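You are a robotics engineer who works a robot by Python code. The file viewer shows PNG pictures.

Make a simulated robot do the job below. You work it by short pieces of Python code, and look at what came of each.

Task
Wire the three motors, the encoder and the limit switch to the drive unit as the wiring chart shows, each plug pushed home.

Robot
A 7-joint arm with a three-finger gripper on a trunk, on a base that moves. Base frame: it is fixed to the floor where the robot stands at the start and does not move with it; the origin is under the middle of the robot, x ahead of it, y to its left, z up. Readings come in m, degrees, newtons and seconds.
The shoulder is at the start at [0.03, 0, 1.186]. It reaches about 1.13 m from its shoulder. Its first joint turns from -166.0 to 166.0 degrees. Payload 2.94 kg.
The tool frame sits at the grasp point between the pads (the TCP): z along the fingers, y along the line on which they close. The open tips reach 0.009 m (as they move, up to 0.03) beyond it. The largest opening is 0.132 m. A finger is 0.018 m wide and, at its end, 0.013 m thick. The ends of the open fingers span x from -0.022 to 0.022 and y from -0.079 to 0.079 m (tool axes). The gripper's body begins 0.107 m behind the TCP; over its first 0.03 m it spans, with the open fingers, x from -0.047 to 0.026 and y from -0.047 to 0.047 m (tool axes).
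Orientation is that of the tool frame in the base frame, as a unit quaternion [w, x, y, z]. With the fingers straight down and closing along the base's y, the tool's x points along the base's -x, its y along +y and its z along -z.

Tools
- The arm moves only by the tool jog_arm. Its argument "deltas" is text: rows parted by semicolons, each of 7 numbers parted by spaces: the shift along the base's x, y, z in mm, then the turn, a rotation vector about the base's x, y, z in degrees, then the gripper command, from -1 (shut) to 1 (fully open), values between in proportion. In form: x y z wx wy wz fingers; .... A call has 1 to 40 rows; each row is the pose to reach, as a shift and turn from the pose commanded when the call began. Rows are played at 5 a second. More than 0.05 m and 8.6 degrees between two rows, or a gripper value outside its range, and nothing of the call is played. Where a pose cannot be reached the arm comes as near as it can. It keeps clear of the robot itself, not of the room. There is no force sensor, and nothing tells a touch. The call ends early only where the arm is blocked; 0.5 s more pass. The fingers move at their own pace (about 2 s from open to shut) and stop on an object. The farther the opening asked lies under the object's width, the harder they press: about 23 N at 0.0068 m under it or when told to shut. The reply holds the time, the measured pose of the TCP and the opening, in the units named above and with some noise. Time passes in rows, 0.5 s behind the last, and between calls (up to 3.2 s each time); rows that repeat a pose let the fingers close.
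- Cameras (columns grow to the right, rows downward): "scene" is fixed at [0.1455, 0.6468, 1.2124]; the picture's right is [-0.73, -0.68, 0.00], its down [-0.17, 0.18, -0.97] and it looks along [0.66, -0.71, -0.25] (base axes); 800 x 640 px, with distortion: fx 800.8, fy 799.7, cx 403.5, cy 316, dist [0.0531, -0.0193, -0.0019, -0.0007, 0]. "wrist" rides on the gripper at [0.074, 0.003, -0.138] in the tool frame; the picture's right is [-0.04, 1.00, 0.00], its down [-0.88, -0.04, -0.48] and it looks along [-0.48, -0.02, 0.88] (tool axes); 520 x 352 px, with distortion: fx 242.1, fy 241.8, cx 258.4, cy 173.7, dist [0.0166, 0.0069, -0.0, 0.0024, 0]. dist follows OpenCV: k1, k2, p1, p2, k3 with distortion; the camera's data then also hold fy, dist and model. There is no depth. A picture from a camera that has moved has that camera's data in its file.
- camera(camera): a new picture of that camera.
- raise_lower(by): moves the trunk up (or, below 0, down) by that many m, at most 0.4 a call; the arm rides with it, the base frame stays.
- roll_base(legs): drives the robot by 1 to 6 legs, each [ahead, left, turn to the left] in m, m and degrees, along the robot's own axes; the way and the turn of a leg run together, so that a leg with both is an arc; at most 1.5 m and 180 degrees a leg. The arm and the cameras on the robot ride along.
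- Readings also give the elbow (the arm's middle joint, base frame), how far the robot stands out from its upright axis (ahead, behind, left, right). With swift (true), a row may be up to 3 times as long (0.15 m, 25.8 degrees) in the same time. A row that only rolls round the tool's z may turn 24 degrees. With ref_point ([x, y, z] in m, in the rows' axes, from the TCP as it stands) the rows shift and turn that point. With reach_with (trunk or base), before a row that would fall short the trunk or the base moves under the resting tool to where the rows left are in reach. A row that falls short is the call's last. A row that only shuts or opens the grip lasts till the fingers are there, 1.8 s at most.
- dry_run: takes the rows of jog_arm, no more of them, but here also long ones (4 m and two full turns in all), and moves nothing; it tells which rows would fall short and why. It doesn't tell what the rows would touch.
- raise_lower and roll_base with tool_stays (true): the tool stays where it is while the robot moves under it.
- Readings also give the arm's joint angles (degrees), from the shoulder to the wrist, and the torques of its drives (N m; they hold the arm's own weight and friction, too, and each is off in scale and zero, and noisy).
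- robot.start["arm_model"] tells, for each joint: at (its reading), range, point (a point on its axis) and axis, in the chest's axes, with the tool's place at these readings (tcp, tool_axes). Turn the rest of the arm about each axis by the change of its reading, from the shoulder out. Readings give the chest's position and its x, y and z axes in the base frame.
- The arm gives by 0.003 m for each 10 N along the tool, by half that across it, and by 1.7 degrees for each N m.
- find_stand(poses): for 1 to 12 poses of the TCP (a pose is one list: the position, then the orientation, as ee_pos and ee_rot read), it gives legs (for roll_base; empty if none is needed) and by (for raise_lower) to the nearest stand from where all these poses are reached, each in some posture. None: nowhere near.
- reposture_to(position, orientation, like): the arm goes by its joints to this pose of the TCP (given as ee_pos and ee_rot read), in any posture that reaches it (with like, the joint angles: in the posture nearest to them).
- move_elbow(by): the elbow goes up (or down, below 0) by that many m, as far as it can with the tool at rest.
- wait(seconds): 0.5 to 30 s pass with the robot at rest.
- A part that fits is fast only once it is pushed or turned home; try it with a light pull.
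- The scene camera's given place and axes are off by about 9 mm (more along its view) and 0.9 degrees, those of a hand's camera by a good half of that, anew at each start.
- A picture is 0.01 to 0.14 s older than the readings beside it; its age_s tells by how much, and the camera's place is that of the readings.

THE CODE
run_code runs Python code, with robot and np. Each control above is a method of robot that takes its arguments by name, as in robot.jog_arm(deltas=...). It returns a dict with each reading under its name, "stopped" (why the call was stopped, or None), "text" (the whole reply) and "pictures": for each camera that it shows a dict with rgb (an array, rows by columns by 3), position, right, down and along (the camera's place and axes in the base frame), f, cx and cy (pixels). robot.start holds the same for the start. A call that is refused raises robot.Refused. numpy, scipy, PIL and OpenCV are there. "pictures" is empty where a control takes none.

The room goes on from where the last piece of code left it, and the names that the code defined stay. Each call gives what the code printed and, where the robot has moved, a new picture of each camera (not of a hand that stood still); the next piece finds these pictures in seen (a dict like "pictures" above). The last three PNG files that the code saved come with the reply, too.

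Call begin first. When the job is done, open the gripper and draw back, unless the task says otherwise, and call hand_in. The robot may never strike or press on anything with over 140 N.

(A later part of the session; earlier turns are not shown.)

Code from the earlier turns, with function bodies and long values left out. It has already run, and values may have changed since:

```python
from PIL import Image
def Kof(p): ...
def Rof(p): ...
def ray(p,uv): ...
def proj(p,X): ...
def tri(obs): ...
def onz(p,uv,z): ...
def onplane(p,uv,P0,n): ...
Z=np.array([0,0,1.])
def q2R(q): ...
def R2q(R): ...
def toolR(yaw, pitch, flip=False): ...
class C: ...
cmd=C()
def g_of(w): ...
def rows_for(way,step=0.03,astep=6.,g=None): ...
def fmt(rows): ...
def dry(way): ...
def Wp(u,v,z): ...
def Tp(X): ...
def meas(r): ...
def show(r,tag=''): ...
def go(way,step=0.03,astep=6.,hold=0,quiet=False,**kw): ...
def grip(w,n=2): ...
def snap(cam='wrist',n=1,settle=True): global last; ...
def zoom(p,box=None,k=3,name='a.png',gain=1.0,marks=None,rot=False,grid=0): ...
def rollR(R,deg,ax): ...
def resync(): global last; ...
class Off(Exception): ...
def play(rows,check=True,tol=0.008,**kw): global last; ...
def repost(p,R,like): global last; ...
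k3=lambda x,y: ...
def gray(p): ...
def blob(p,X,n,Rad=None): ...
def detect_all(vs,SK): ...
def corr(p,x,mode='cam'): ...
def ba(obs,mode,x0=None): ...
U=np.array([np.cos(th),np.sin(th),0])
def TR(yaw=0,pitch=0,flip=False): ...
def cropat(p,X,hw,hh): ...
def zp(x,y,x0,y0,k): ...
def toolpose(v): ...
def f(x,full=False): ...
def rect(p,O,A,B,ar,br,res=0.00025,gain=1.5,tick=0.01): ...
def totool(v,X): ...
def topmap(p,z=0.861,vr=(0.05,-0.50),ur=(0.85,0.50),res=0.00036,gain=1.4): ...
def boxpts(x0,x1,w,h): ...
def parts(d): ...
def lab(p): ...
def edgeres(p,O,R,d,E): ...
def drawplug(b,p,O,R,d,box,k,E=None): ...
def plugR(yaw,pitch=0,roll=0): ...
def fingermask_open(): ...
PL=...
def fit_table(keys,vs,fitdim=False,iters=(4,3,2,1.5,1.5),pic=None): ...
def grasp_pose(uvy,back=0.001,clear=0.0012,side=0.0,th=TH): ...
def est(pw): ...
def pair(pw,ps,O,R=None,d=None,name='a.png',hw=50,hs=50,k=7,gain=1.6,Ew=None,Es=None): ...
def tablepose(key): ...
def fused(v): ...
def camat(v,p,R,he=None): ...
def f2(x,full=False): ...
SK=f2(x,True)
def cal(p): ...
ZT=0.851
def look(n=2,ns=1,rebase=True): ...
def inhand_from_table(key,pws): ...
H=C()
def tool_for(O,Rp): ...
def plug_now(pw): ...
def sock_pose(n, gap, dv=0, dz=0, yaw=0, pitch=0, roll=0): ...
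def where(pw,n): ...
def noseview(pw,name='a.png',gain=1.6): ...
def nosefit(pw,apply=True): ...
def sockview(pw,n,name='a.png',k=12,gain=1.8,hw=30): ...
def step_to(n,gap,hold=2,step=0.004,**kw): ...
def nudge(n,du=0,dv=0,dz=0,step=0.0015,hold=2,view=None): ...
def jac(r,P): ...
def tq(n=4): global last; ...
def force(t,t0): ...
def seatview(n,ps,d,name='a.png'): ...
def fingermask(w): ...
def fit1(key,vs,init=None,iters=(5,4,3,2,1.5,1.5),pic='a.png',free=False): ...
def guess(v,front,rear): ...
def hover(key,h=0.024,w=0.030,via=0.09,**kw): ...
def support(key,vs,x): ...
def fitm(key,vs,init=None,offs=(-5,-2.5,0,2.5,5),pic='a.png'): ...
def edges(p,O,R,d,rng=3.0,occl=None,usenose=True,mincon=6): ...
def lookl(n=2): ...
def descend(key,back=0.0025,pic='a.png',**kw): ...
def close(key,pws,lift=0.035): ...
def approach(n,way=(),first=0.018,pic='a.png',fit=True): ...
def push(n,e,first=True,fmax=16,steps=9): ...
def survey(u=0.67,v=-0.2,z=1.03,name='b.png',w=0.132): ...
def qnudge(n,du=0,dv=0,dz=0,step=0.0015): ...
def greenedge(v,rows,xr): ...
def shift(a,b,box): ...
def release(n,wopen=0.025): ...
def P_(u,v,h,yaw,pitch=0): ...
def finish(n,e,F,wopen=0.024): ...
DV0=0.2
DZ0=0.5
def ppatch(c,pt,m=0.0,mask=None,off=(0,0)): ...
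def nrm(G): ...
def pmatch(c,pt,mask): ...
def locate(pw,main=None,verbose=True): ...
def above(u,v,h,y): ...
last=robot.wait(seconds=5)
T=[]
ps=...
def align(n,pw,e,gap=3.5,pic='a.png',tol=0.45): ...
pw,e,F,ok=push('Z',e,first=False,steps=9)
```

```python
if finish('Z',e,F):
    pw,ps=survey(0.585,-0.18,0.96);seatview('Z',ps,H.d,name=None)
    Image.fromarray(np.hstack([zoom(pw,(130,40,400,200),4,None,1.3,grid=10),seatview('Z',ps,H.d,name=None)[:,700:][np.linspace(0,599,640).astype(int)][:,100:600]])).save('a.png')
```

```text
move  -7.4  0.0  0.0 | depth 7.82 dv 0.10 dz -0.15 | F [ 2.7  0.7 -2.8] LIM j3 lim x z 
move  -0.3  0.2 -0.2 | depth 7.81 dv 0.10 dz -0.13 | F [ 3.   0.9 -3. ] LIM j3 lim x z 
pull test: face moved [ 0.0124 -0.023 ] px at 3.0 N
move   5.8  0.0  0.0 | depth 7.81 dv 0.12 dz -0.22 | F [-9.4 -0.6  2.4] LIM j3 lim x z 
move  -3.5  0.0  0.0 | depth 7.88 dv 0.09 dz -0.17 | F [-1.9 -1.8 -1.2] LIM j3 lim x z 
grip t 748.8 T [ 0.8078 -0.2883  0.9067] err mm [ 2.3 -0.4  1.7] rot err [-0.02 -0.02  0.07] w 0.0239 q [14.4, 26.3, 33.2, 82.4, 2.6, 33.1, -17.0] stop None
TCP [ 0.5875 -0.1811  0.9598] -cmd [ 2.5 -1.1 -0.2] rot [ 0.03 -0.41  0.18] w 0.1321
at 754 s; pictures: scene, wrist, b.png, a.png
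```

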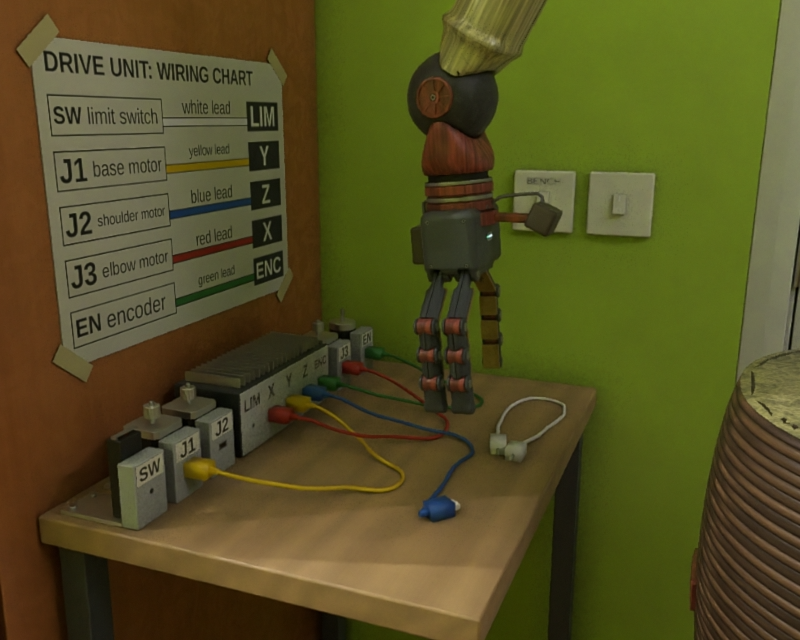

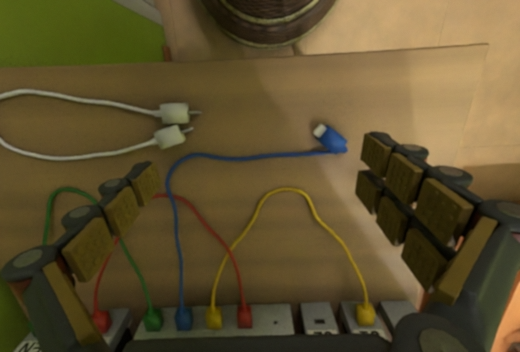

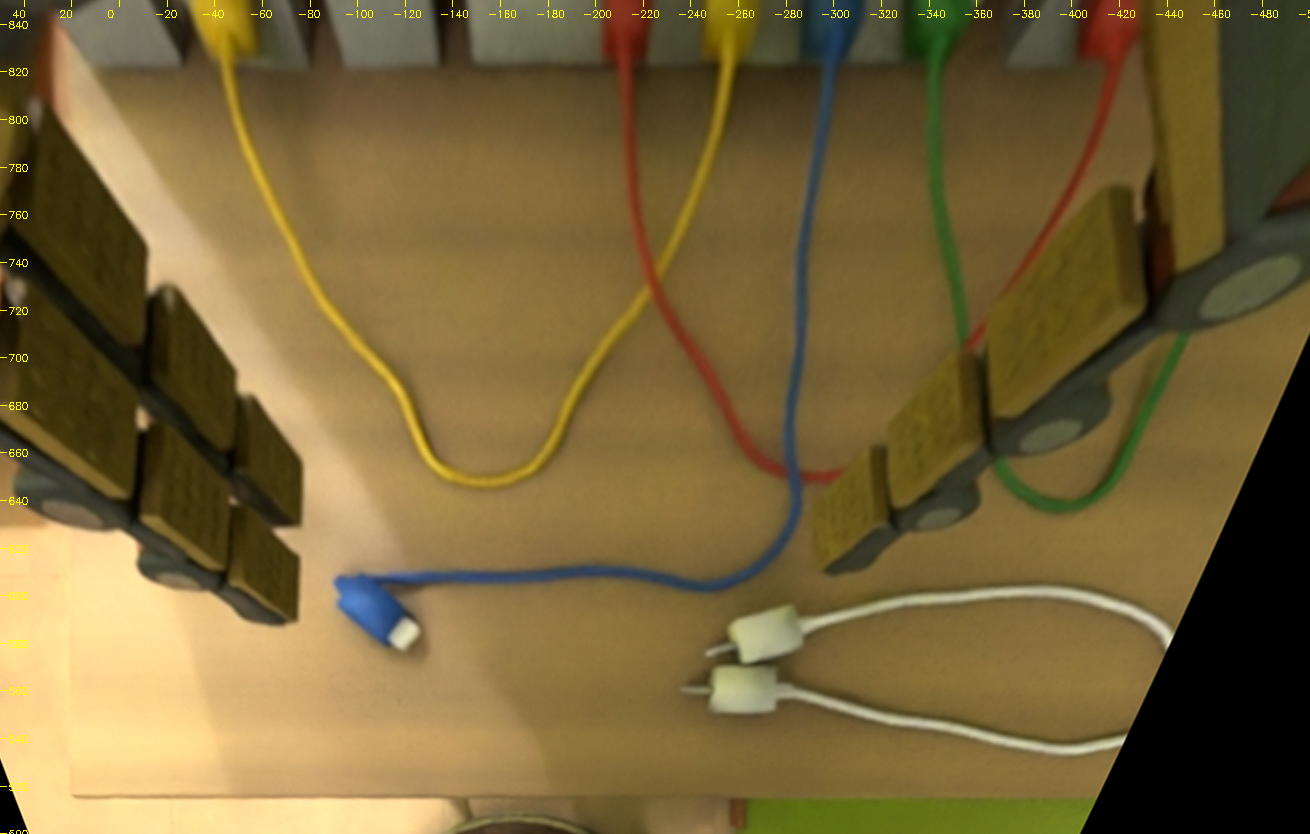

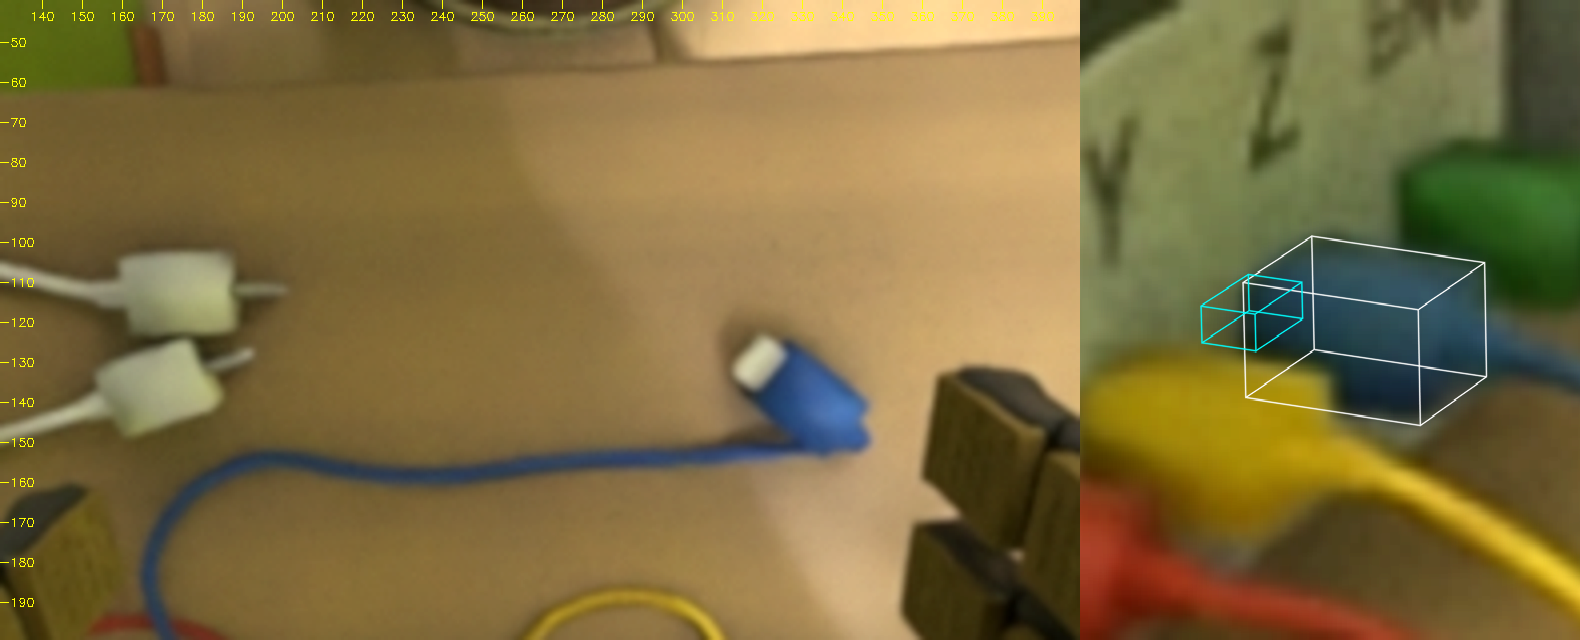

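```python
pw_a,ps_a=pw,ps
key='blue2';fitm(key,[pw,ps],guess(pw,(323,134),(340,147)),offs=(-2,0,2),pic=None)
fit1(key,[pw,ps],iters=(1.5,1.5),pic=None,free=True)
grip(0.028,n=3)
GK=dict(th=2.0,clear=0.0045)
go([(Wp(0.60,-0.13,0.99),TR(-60,0))],quiet=True)
pw=hover(key,back=0.003,w=0.028,h=0.03,**GK);fitm(key,[pw,pw_a,ps_a],offs=(-1,0,1),pic='b.png');fit1(key,[pw,pw_a,ps_a],iters=(1.5,1.5),pic=None,free=True)
zoom(pw,(210,110,320,220),7,'a.png',1.3);print(last['joint angles'])
```

```text
[np.float64(55.4), np.float64(55.4), np.float64(55.4)]
blue2 [   0.5868   -0.1154 -128.2044   -0.       -0.0001   -0.    ] rms 0.47 [43, 52]
blue2 [   0.5867   -0.1156 -129.0928   -0.001     0.388    -0.3214] rms 0.29 [41, 50]
grip t 756.8 T [ 0.5888 -0.1805  0.9607] err mm [1.3 0.7 0.9] rot err [-0.29  0.3   0.09] w 0.0279 q [6.0, 0.7, 38.4, 111.6, -1.5, 34.9, -5.7] stop None
TCP [ 0.6015 -0.092   0.9157] -cmd [-1.4  3.   0.6] rot [ 0.07 -0.12 -0.01] w 0.0279
[np.float64(70.8), np.float64(70.9), np.float64(71.0)]
blue2 [   0.5869   -0.1142 -126.7233   -0.       -0.       -0.    ] rms 0.55 [58, 42, 51]
blue2 [   0.5871   -0.1147 -125.8832   -0.0011    3.0748    0.955 ] rms 0.54 [55, 40, 51]
[-7.0, 3.3, 42.5, 110.4, -3.2, 24.9, 137.3]
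at 764 s; pictures: scene, wrist, b.png, a.png
```

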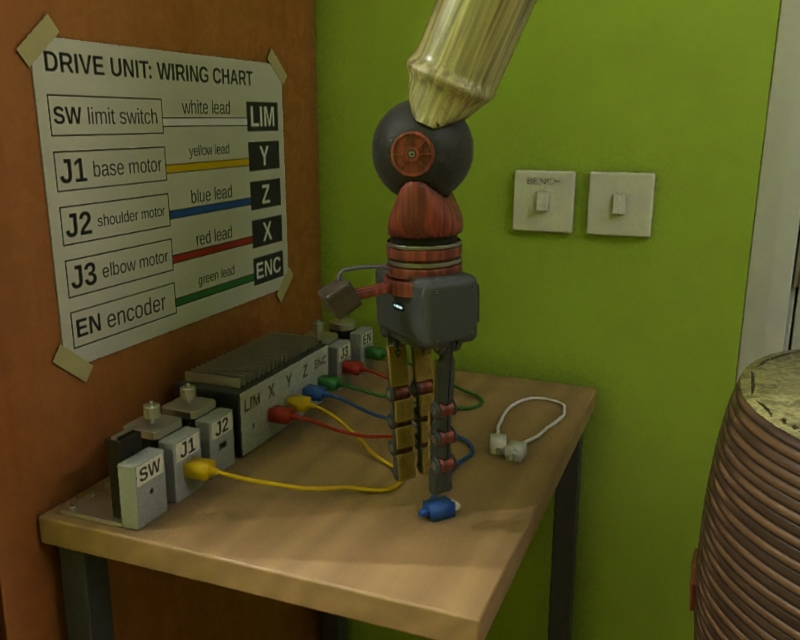

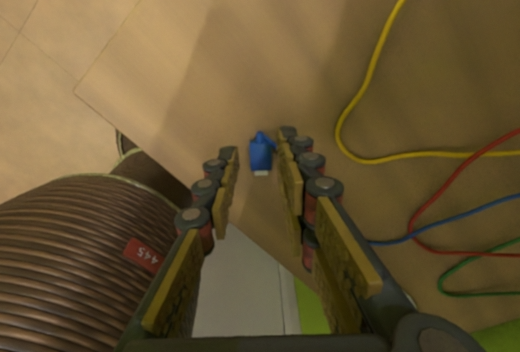

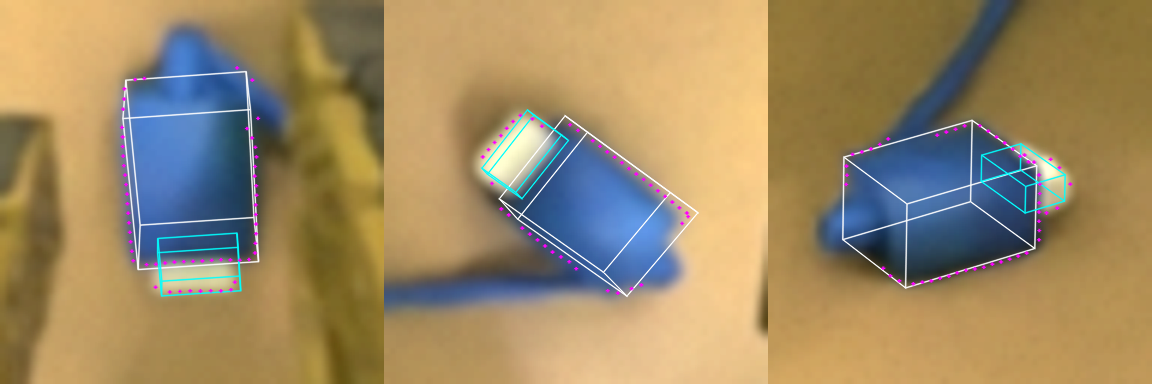

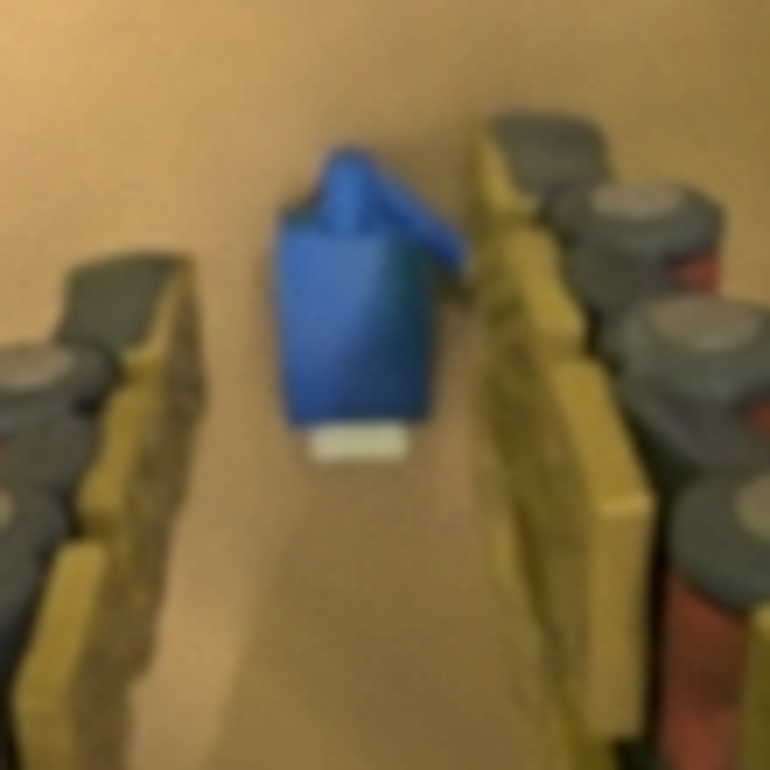

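```python
pw,ps=look(3,2)
print(PL[key],GK)
r=fit1(key,[pw],iters=(1.5,1.5))
print(PL[key])
from PIL import Image
Image.fromarray(ps['rgb']).save('c.png')
```

```text
TCP [ 0.6015 -0.092   0.9157] -cmd [-0. -0.  0.] rot [-0.  0.  0.] w 0.0279
[np.float64(0.5869079509579073), np.float64(-0.11421610881492877), np.float64(-126.72329365259321)] {'th': 2.0, 'clear': 0.0045}
blue2 [   0.5868   -0.1133 -128.1158    0.       -0.        0.    ] rms 0.31 [57]
[np.float64(0.5868242478770184), np.float64(-0.11326885458777652), np.float64(-128.11576688786369)]
at 764 s; pictures: scene, wrist, a.png, c.png
```

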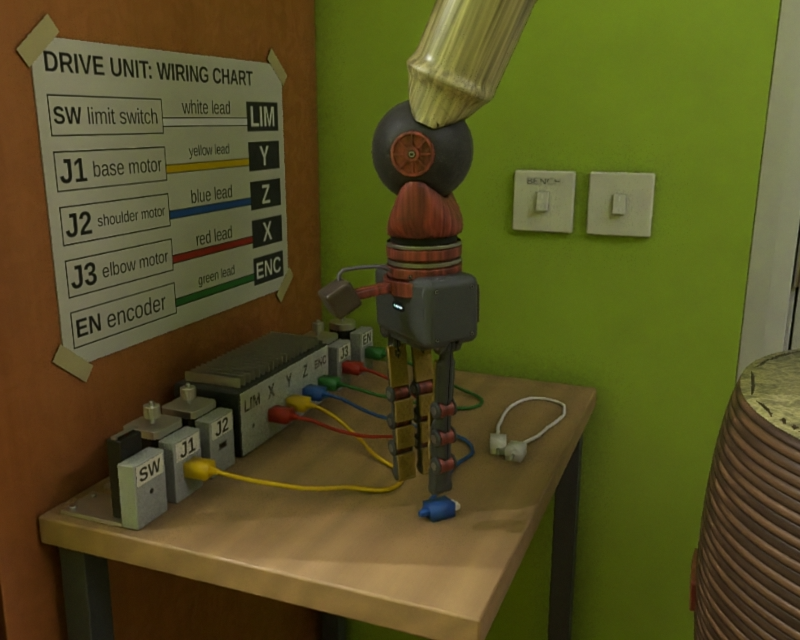

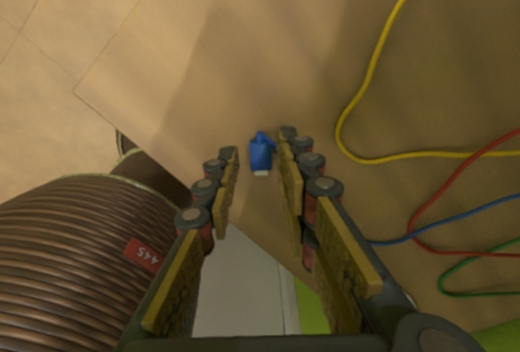

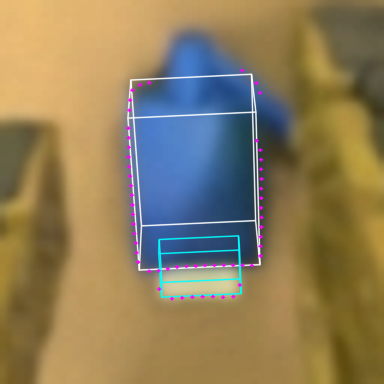

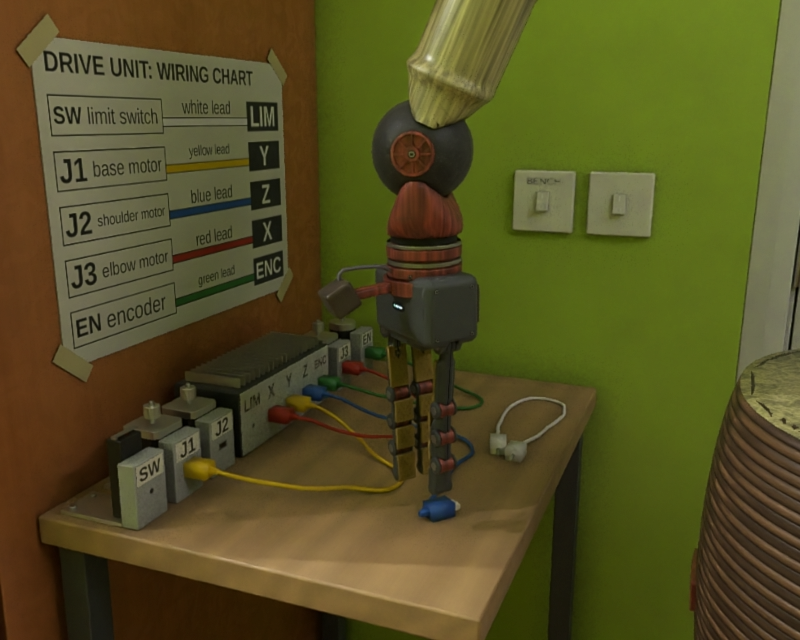

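```python
pws=descend(key,back=0.003,**GK)
print(Tp(cmd.p))
pw,ps=look(2,2)
c=np.round(proj(ps,Wp(PL[key][0],PL[key][1],ZT+0.007))[0]).astype(int)
zoom(ps,(c[0]-60,c[1]-50,c[0]+60,c[1]+30),7,'b.png',1.4)
zoom(pw,(200,120,330,230),6,'c.png',1.4)
```

```text
TCP [ 0.6023 -0.0936  0.8857] -cmd [-0.6 -0.8  0.2] w 0.0279 
blue2 [   0.5858   -0.1138 -127.6219    0.       -0.       -0.    ] rms 0.25 [70]
grasp error (tool mm) [-0.1 -0.5  0.7]
blue2 [   0.5858   -0.1138 -127.5469    0.       -0.       -0.    ] rms 0.24 [70]
[ 0.6023 -0.0936  0.8857]
TCP [ 0.6023 -0.0936  0.8857] -cmd [-0. -0.  0.] rot [0. 0. 0.] w 0.0279
at 767 s; pictures: scene, wrist, a.png, b.png, c.png
```

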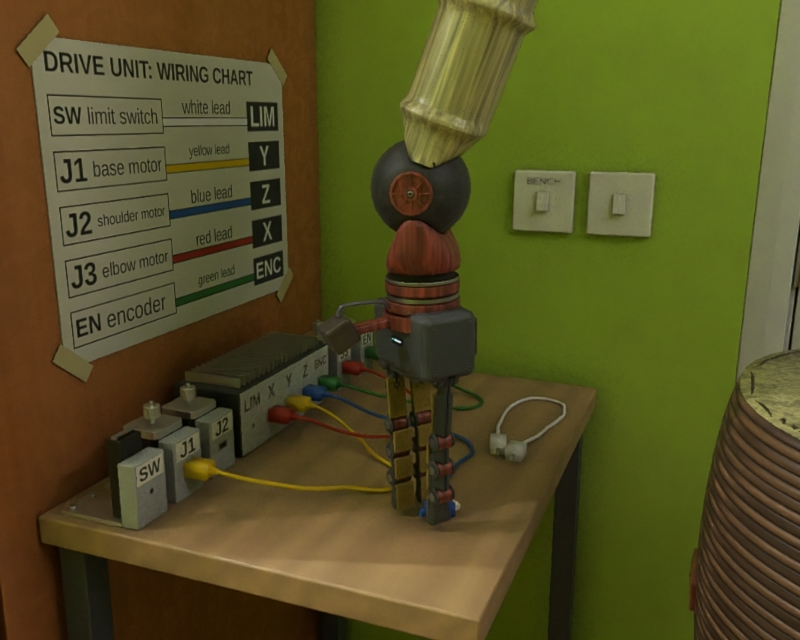

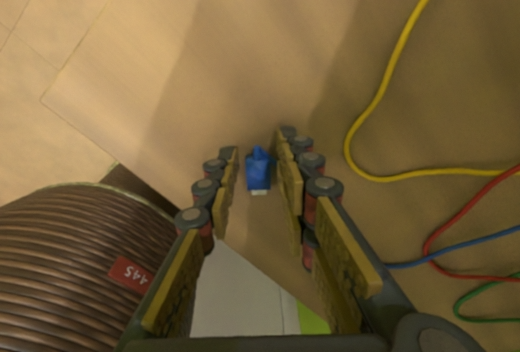

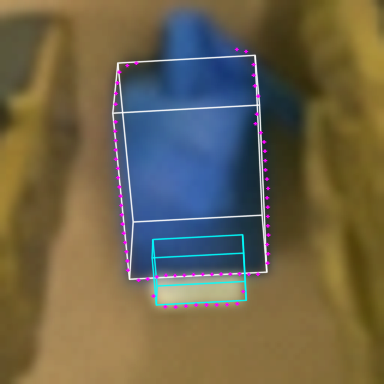

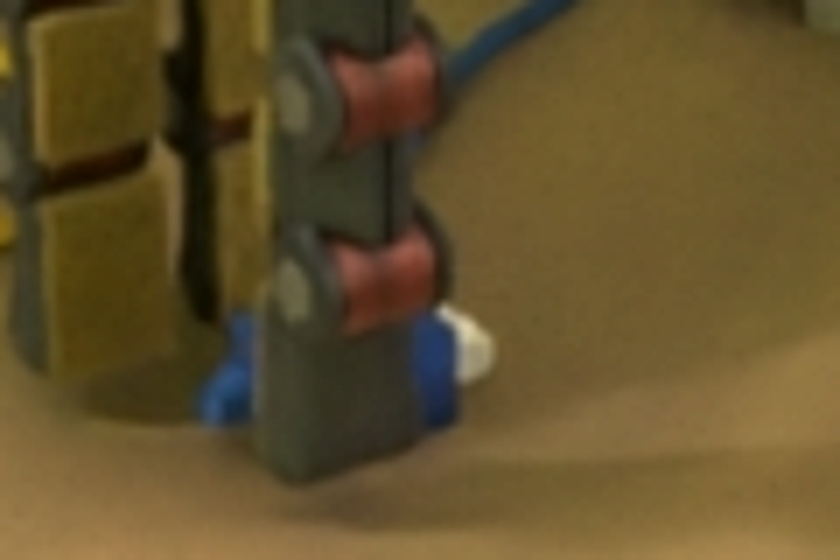

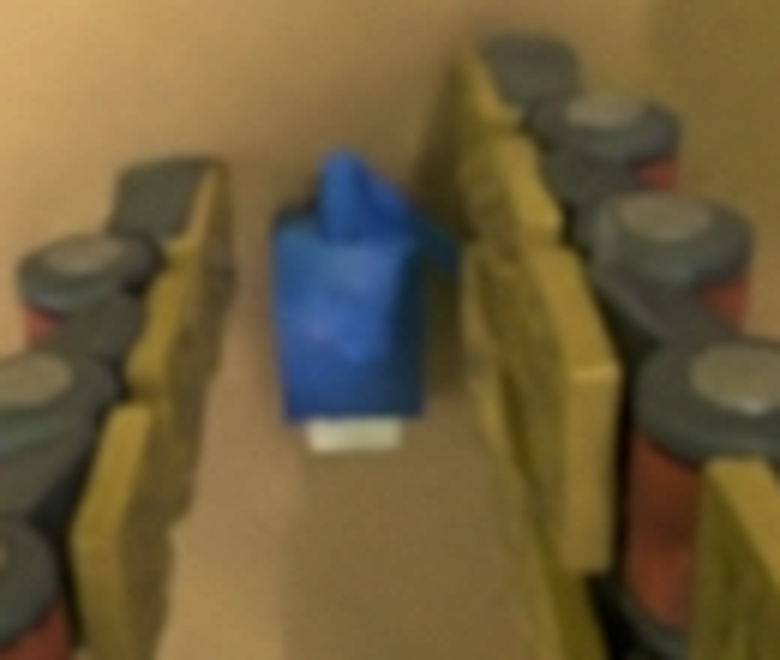

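```python
close(key,pws,lift=0)
pw,ps=look(2,2)
zoom(ps,(c[0]-60,c[1]-50,c[0]+60,c[1]+30),7,'b.png',1.4)
zoom(pw,(200,120,330,230),6,'c.png',1.4)
```

```text
grip t 768.4 T [ 0.6036 -0.0938  0.8858] err mm [ 1.3 -0.2  0.1] rot err [-0.05  0.09  0.03] w 0.0181 q [-6.8, 6.5, 44.5, 108.6, -3.8, 21.5, 137.8] stop None
TCP [ 0.6018 -0.0939  0.8856] -cmd [-0.5 -0.3 -0.1] w 0.0181 
[[-25.1222  -0.5272  28.5745]
 [-24.5041  -0.2934  28.5032]]
in hand [-24.8132  -0.4     28.5388] pitch 1.9967697341485373
TCP [ 0.6018 -0.0939  0.8856] -cmd [0. 0. 0.] rot [0. 0. 0.] w 0.0181
at 769 s; pictures: scene, wrist, b.png, c.png
```

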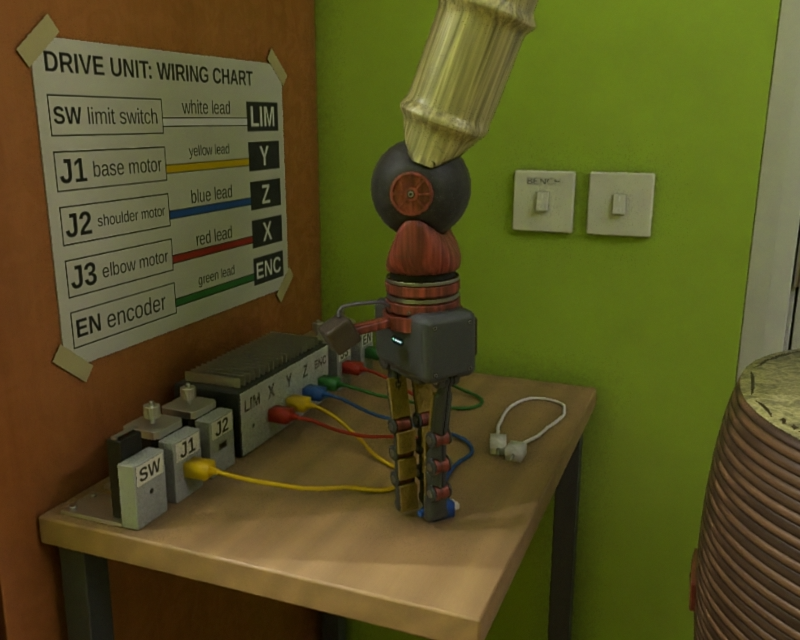

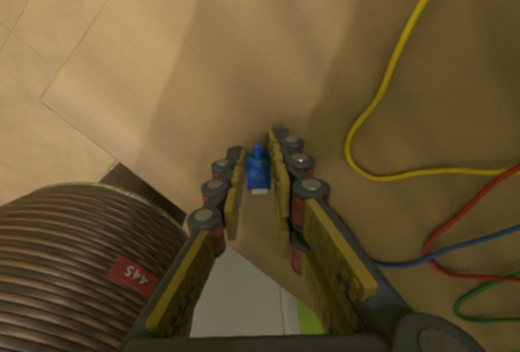

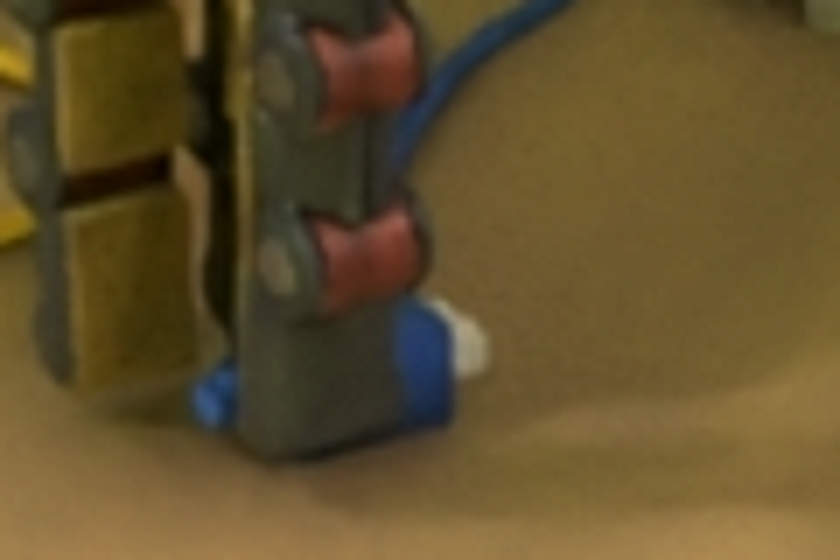

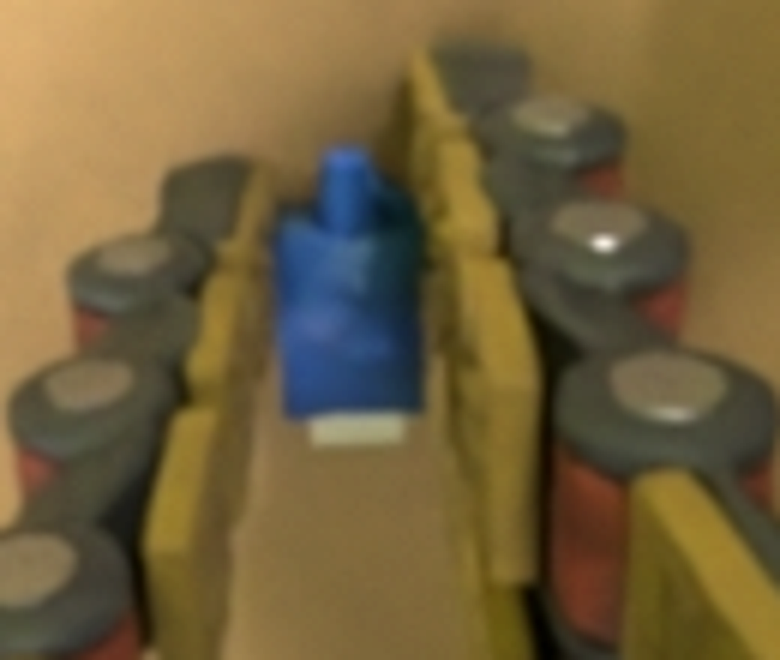

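```python
go([(cmd.p+Z*0.03,cmd.R,None,0.008),(cmd.p+Z*0.13+U*0.04,cmd.R,None,0.02)],hold=2)
pw,ps=look(2,2)
c=np.round(proj(ps,cmd.p-Z*0.03)[0]).astype(int)
zoom(ps,(c[0]-90,c[1]-50,c[0]+110,c[1]+150),4,'b.png',1.4)
zoom(pw,(200,120,330,230),6,'c.png',1.4)
```

```text
t 771.9 T [ 0.6431 -0.094   1.0174] err mm [ 1.3 -0.1  1.8] rot err [0.03 0.02 0.03] w 0.0181 q [-6.3, -0.4, 34.6, 107.3, -2.2, 39.7, 135.5] stop None
TCP [ 0.6421 -0.094   1.0165] -cmd [ 0.3 -0.1  0.8] rot [ 0.06 -0.01  0.1 ] w 0.0181
at 772 s; pictures: scene, wrist, b.png, c.png
```

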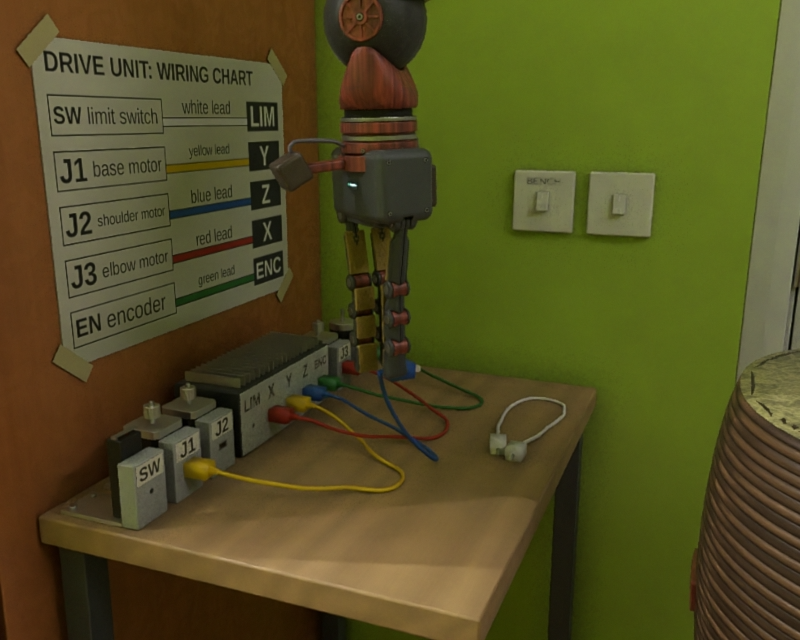

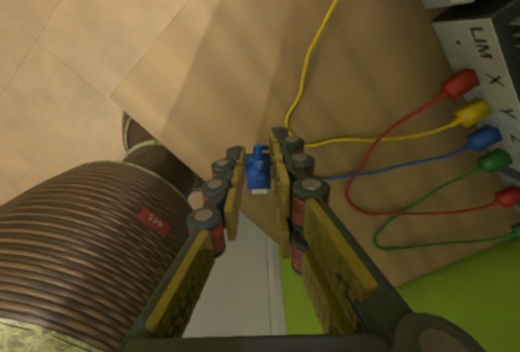

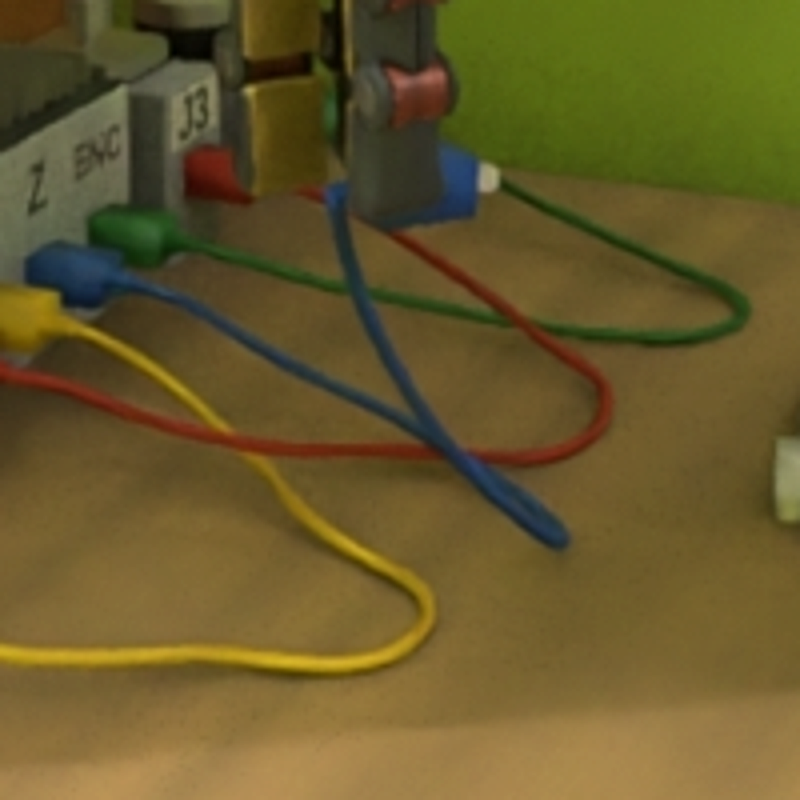

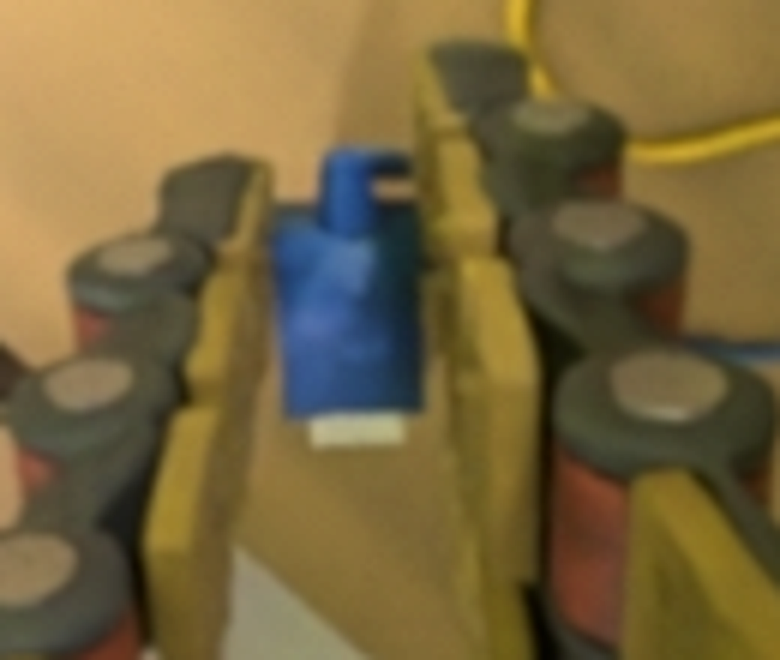

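```python
go([P_(0.64,-0.115,0.14,-95),P_(0.655,-0.115,0.14,-60),P_(0.675,-0.112,0.13,-30),P_(0.70,-0.111,0.11,0)],hold=1)
pw,ps=look(2,2)
print(SK['J2'],Tp(SK['J2']))
```

```text
t 777.4 T [ 0.6768 -0.1114  0.9952] err mm [ 2.6 -0.8 -0.5] rot err [-0.12  0.15 -0.13] w 0.0181 q [-3.2, 3.4, 34.7, 105.1, -0.4, 34.7, 3.0] stop None
TCP [ 0.6745 -0.1104  0.9944] -cmd [ 0.3  0.2 -1.2] rot [-0.23  0.29 -0.19] w 0.0181
[0.814  0.2063 0.8801] [ 0.8324 -0.1107  0.8801]
at 778 s; pictures: scene, wrist
```

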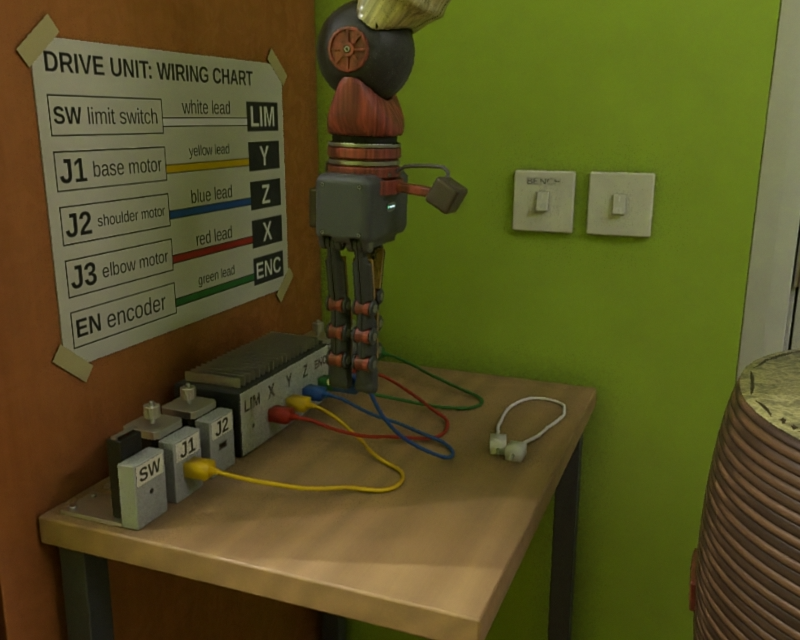

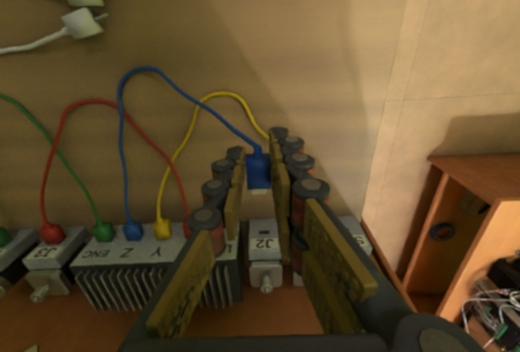

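```python
n='J2'
pw,e=approach(n,[P_(0.76,-0.111,0.08,0),P_(0.80,-0.111,0.05,0)])
print(e)
```

```text
locate SW(-0.1,-0.0) y(-0.1,0.1) x(0.0,-0.0) j2(0.2,-0.0) sw(0.1,-0.0) sw(0.0,-0.0) sw(0.1,0.0) shift [-0.82 -0.63 -0.11]
nose tip - J2: du -17.95 dv 0.03 dz -0.08 mm; yaw 0.10 pitch -0.16 roll 0.14
nose: y centre -0.40 width 12.14 (con 5 5); tip 7.66 (model 7.50, con 5); body edge 2.26 (con 10)
locate LIM(0.3,-0.1) SW(-0.0,0.1) y(-0.2,-0.0) x(-0.1,0.0) j2(0.0,-0.0) sw(-0.1,-0.1) sw(-0.0,-0.0) sw(0.1,0.0) shift [-0.45  0.11  0.13]
nose tip - J2: du -9.45 dv 0.21 dz 0.58 mm; yaw 0.06 pitch -0.21 roll 0.11
locate LIM(0.2,-0.0) SW(0.1,0.0) y(-0.1,-0.0) x(-0.2,0.0) j2(-0.0,0.1) sw(-0.1,-0.0) sw(-0.1,-0.0) sw(-0.1,-0.0) shift [-0.04 -0.68  0.54]
lag [-0.26 -0.04 -0.76] torques [0.11, -29.07, -24.12, -10.15, 0.03, -0.19, 0.16]
nose tip - J2: du -3.25 dv 0.23 dz 1.27 mm; yaw 0.06 pitch -0.20 roll 0.09
[-3.2483  0.231   1.2718]
at 784 s; pictures: scene, wrist, b.png, a.png
```

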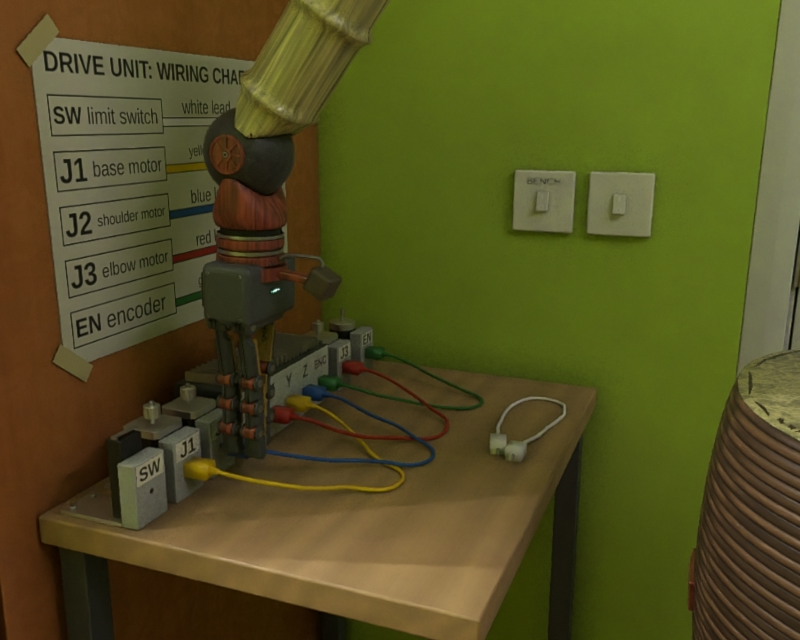

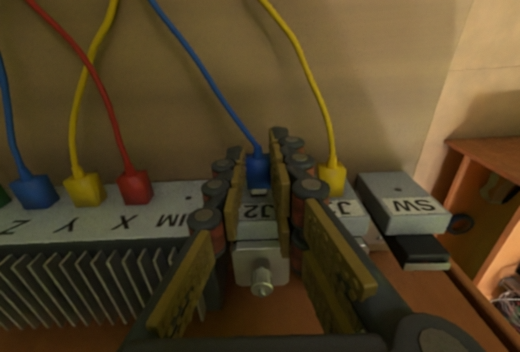

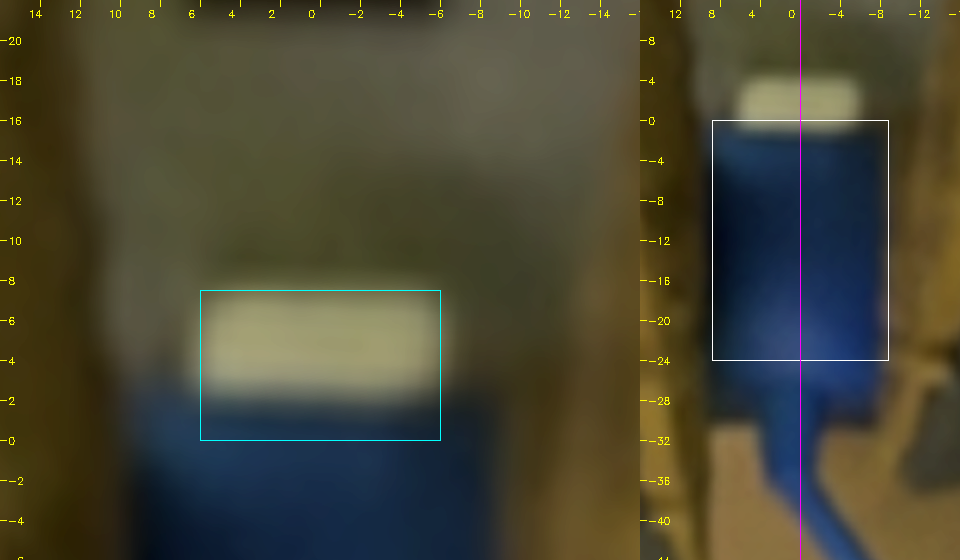

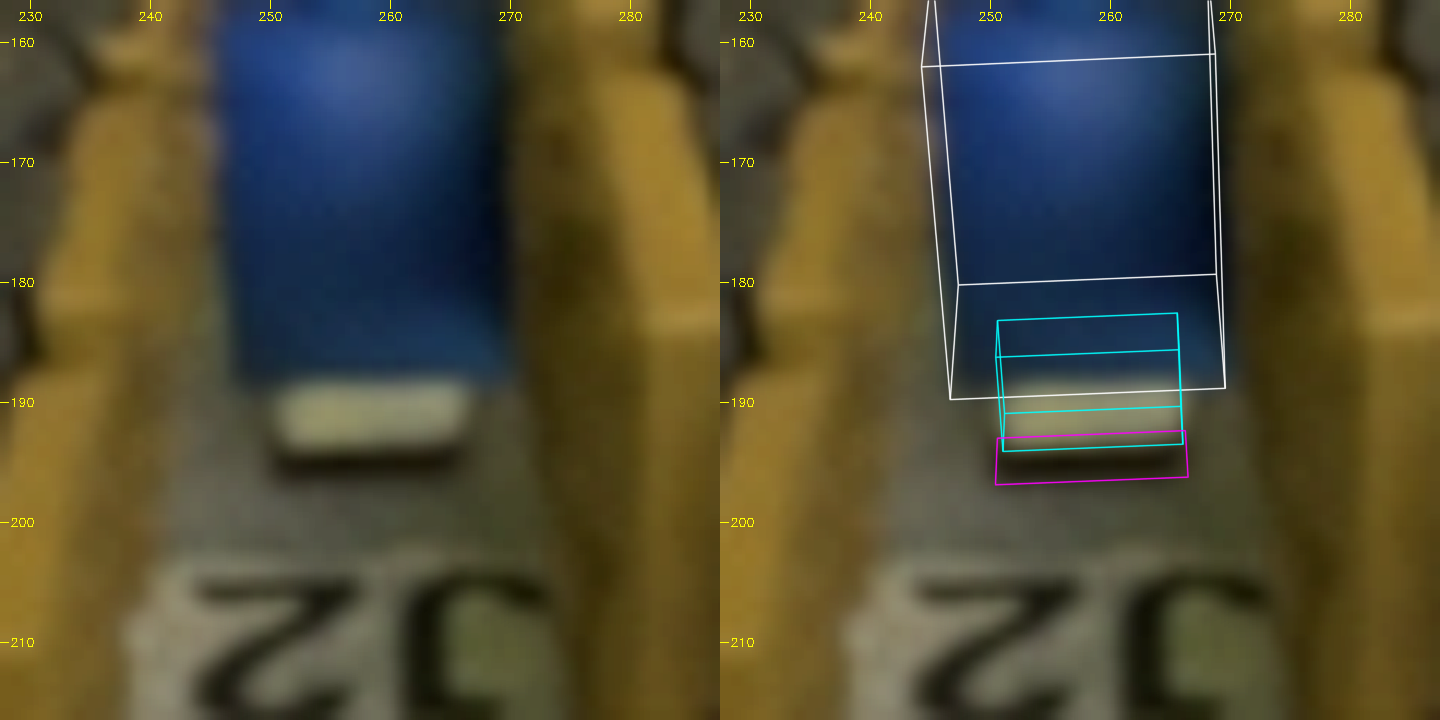

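```python
H.T0=tq(3)
pw,e,F=qnudge(n,1.8,0,-0.6)
sockview(pw,n)
```

```text
move   1.8  0.0 -0.6 | depth -1.12 dv -0.37 dz 0.81 | F [-0.2 -0.1  0.1] LIM SW j2 sw x y
at 788 s; pictures: scene, wrist, a.png
```

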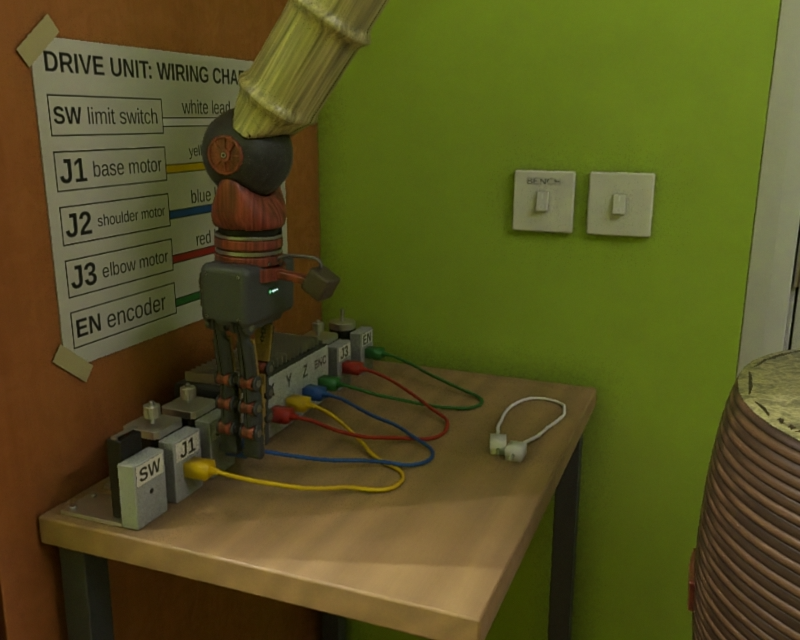

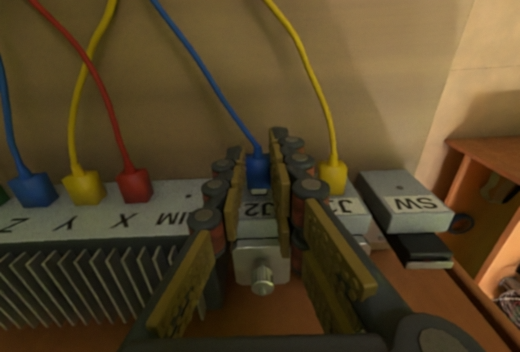

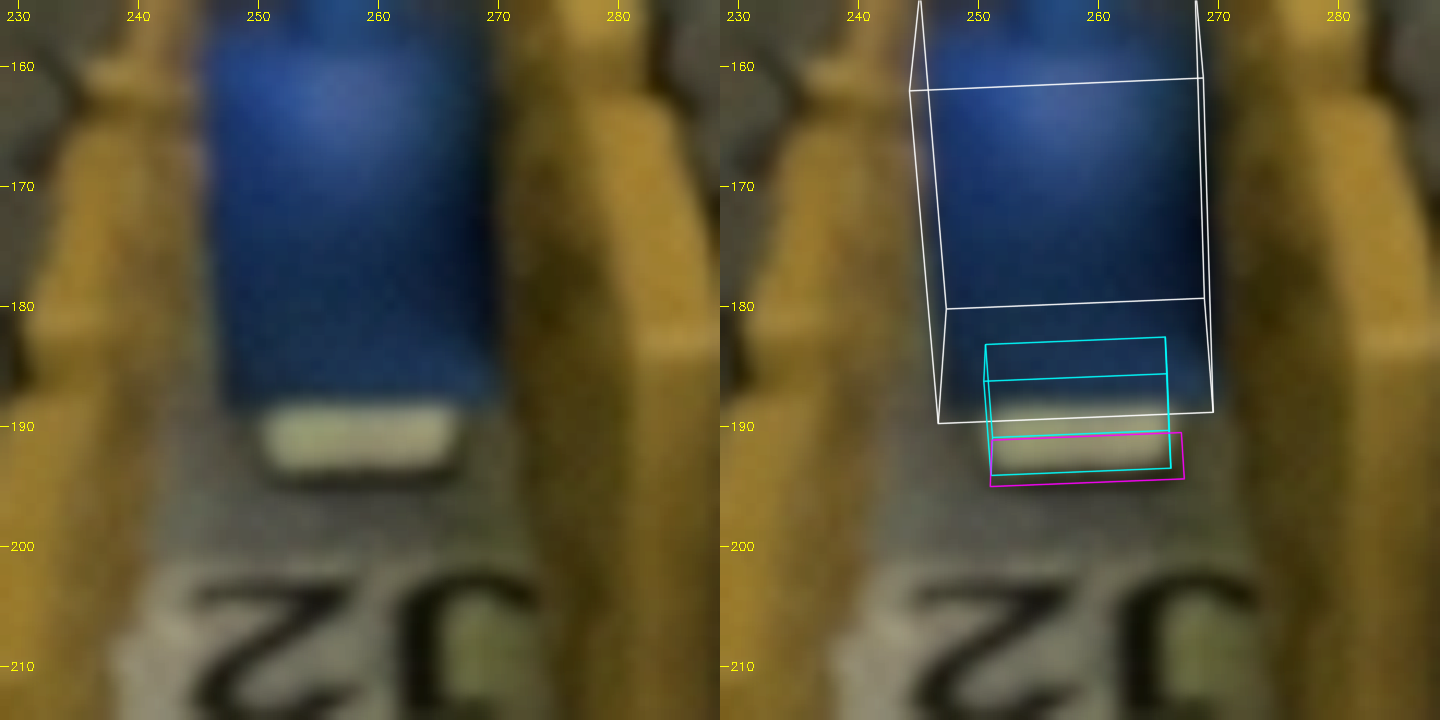

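```python
pw,e,F=qnudge(n,0.3,0.45,-0.2)
if abs(e[1]-0.1)<0.4 and abs(e[2]-0.5)<0.5:
    pw,e,F,ok=push(n,e,first=False,steps=9)
sockview(pw,n)
```

```text
move   0.3  0.5 -0.2 | depth -1.05 dv 0.24 dz 0.14 | F [-0.1  0.1 -0.1] LIM SW j2 sw x y 
move   2.8  0.0  0.0 | depth 1.00 dv 0.50 dz 0.17 | F [-2.9  0.1 -0.2] LIM SW j2 lim sw x y 
move   2.5  0.0  0.0 | depth 2.30 dv -0.18 dz 0.13 | F [-6.6 -1.1  1.1] LIM SW j2 lim sw x y 
move   2.5  0.0  0.0 | depth 3.32 dv -0.09 dz 0.14 | F [-8.4 -2.   1.6] LIM SW j2 lim sw x y 
move   2.5 -0.5  0.0 | depth 6.63 dv -0.20 dz 0.08 | F [-7.4 -1.1  0.7] LIM SW j2 lim sw x y 
move   2.5  0.0  0.0 | depth 7.93 dv -0.21 dz 0.03 | F [-8.5 -0.7  1. ] LIM SW lim sw x y 
move   2.5  0.0  0.0 | depth 7.96 dv -0.21 dz -0.01 | F [-13.2  -1.3   2.9] LIM SW lim sw x y 
move   2.5  0.0  0.0 | depth 8.13 dv -0.29 dz -0.62 | F [-20.   -1.9   5.4] LIM SW lim sw x y 
home
at 807 s; pictures: scene, wrist, a.png
```

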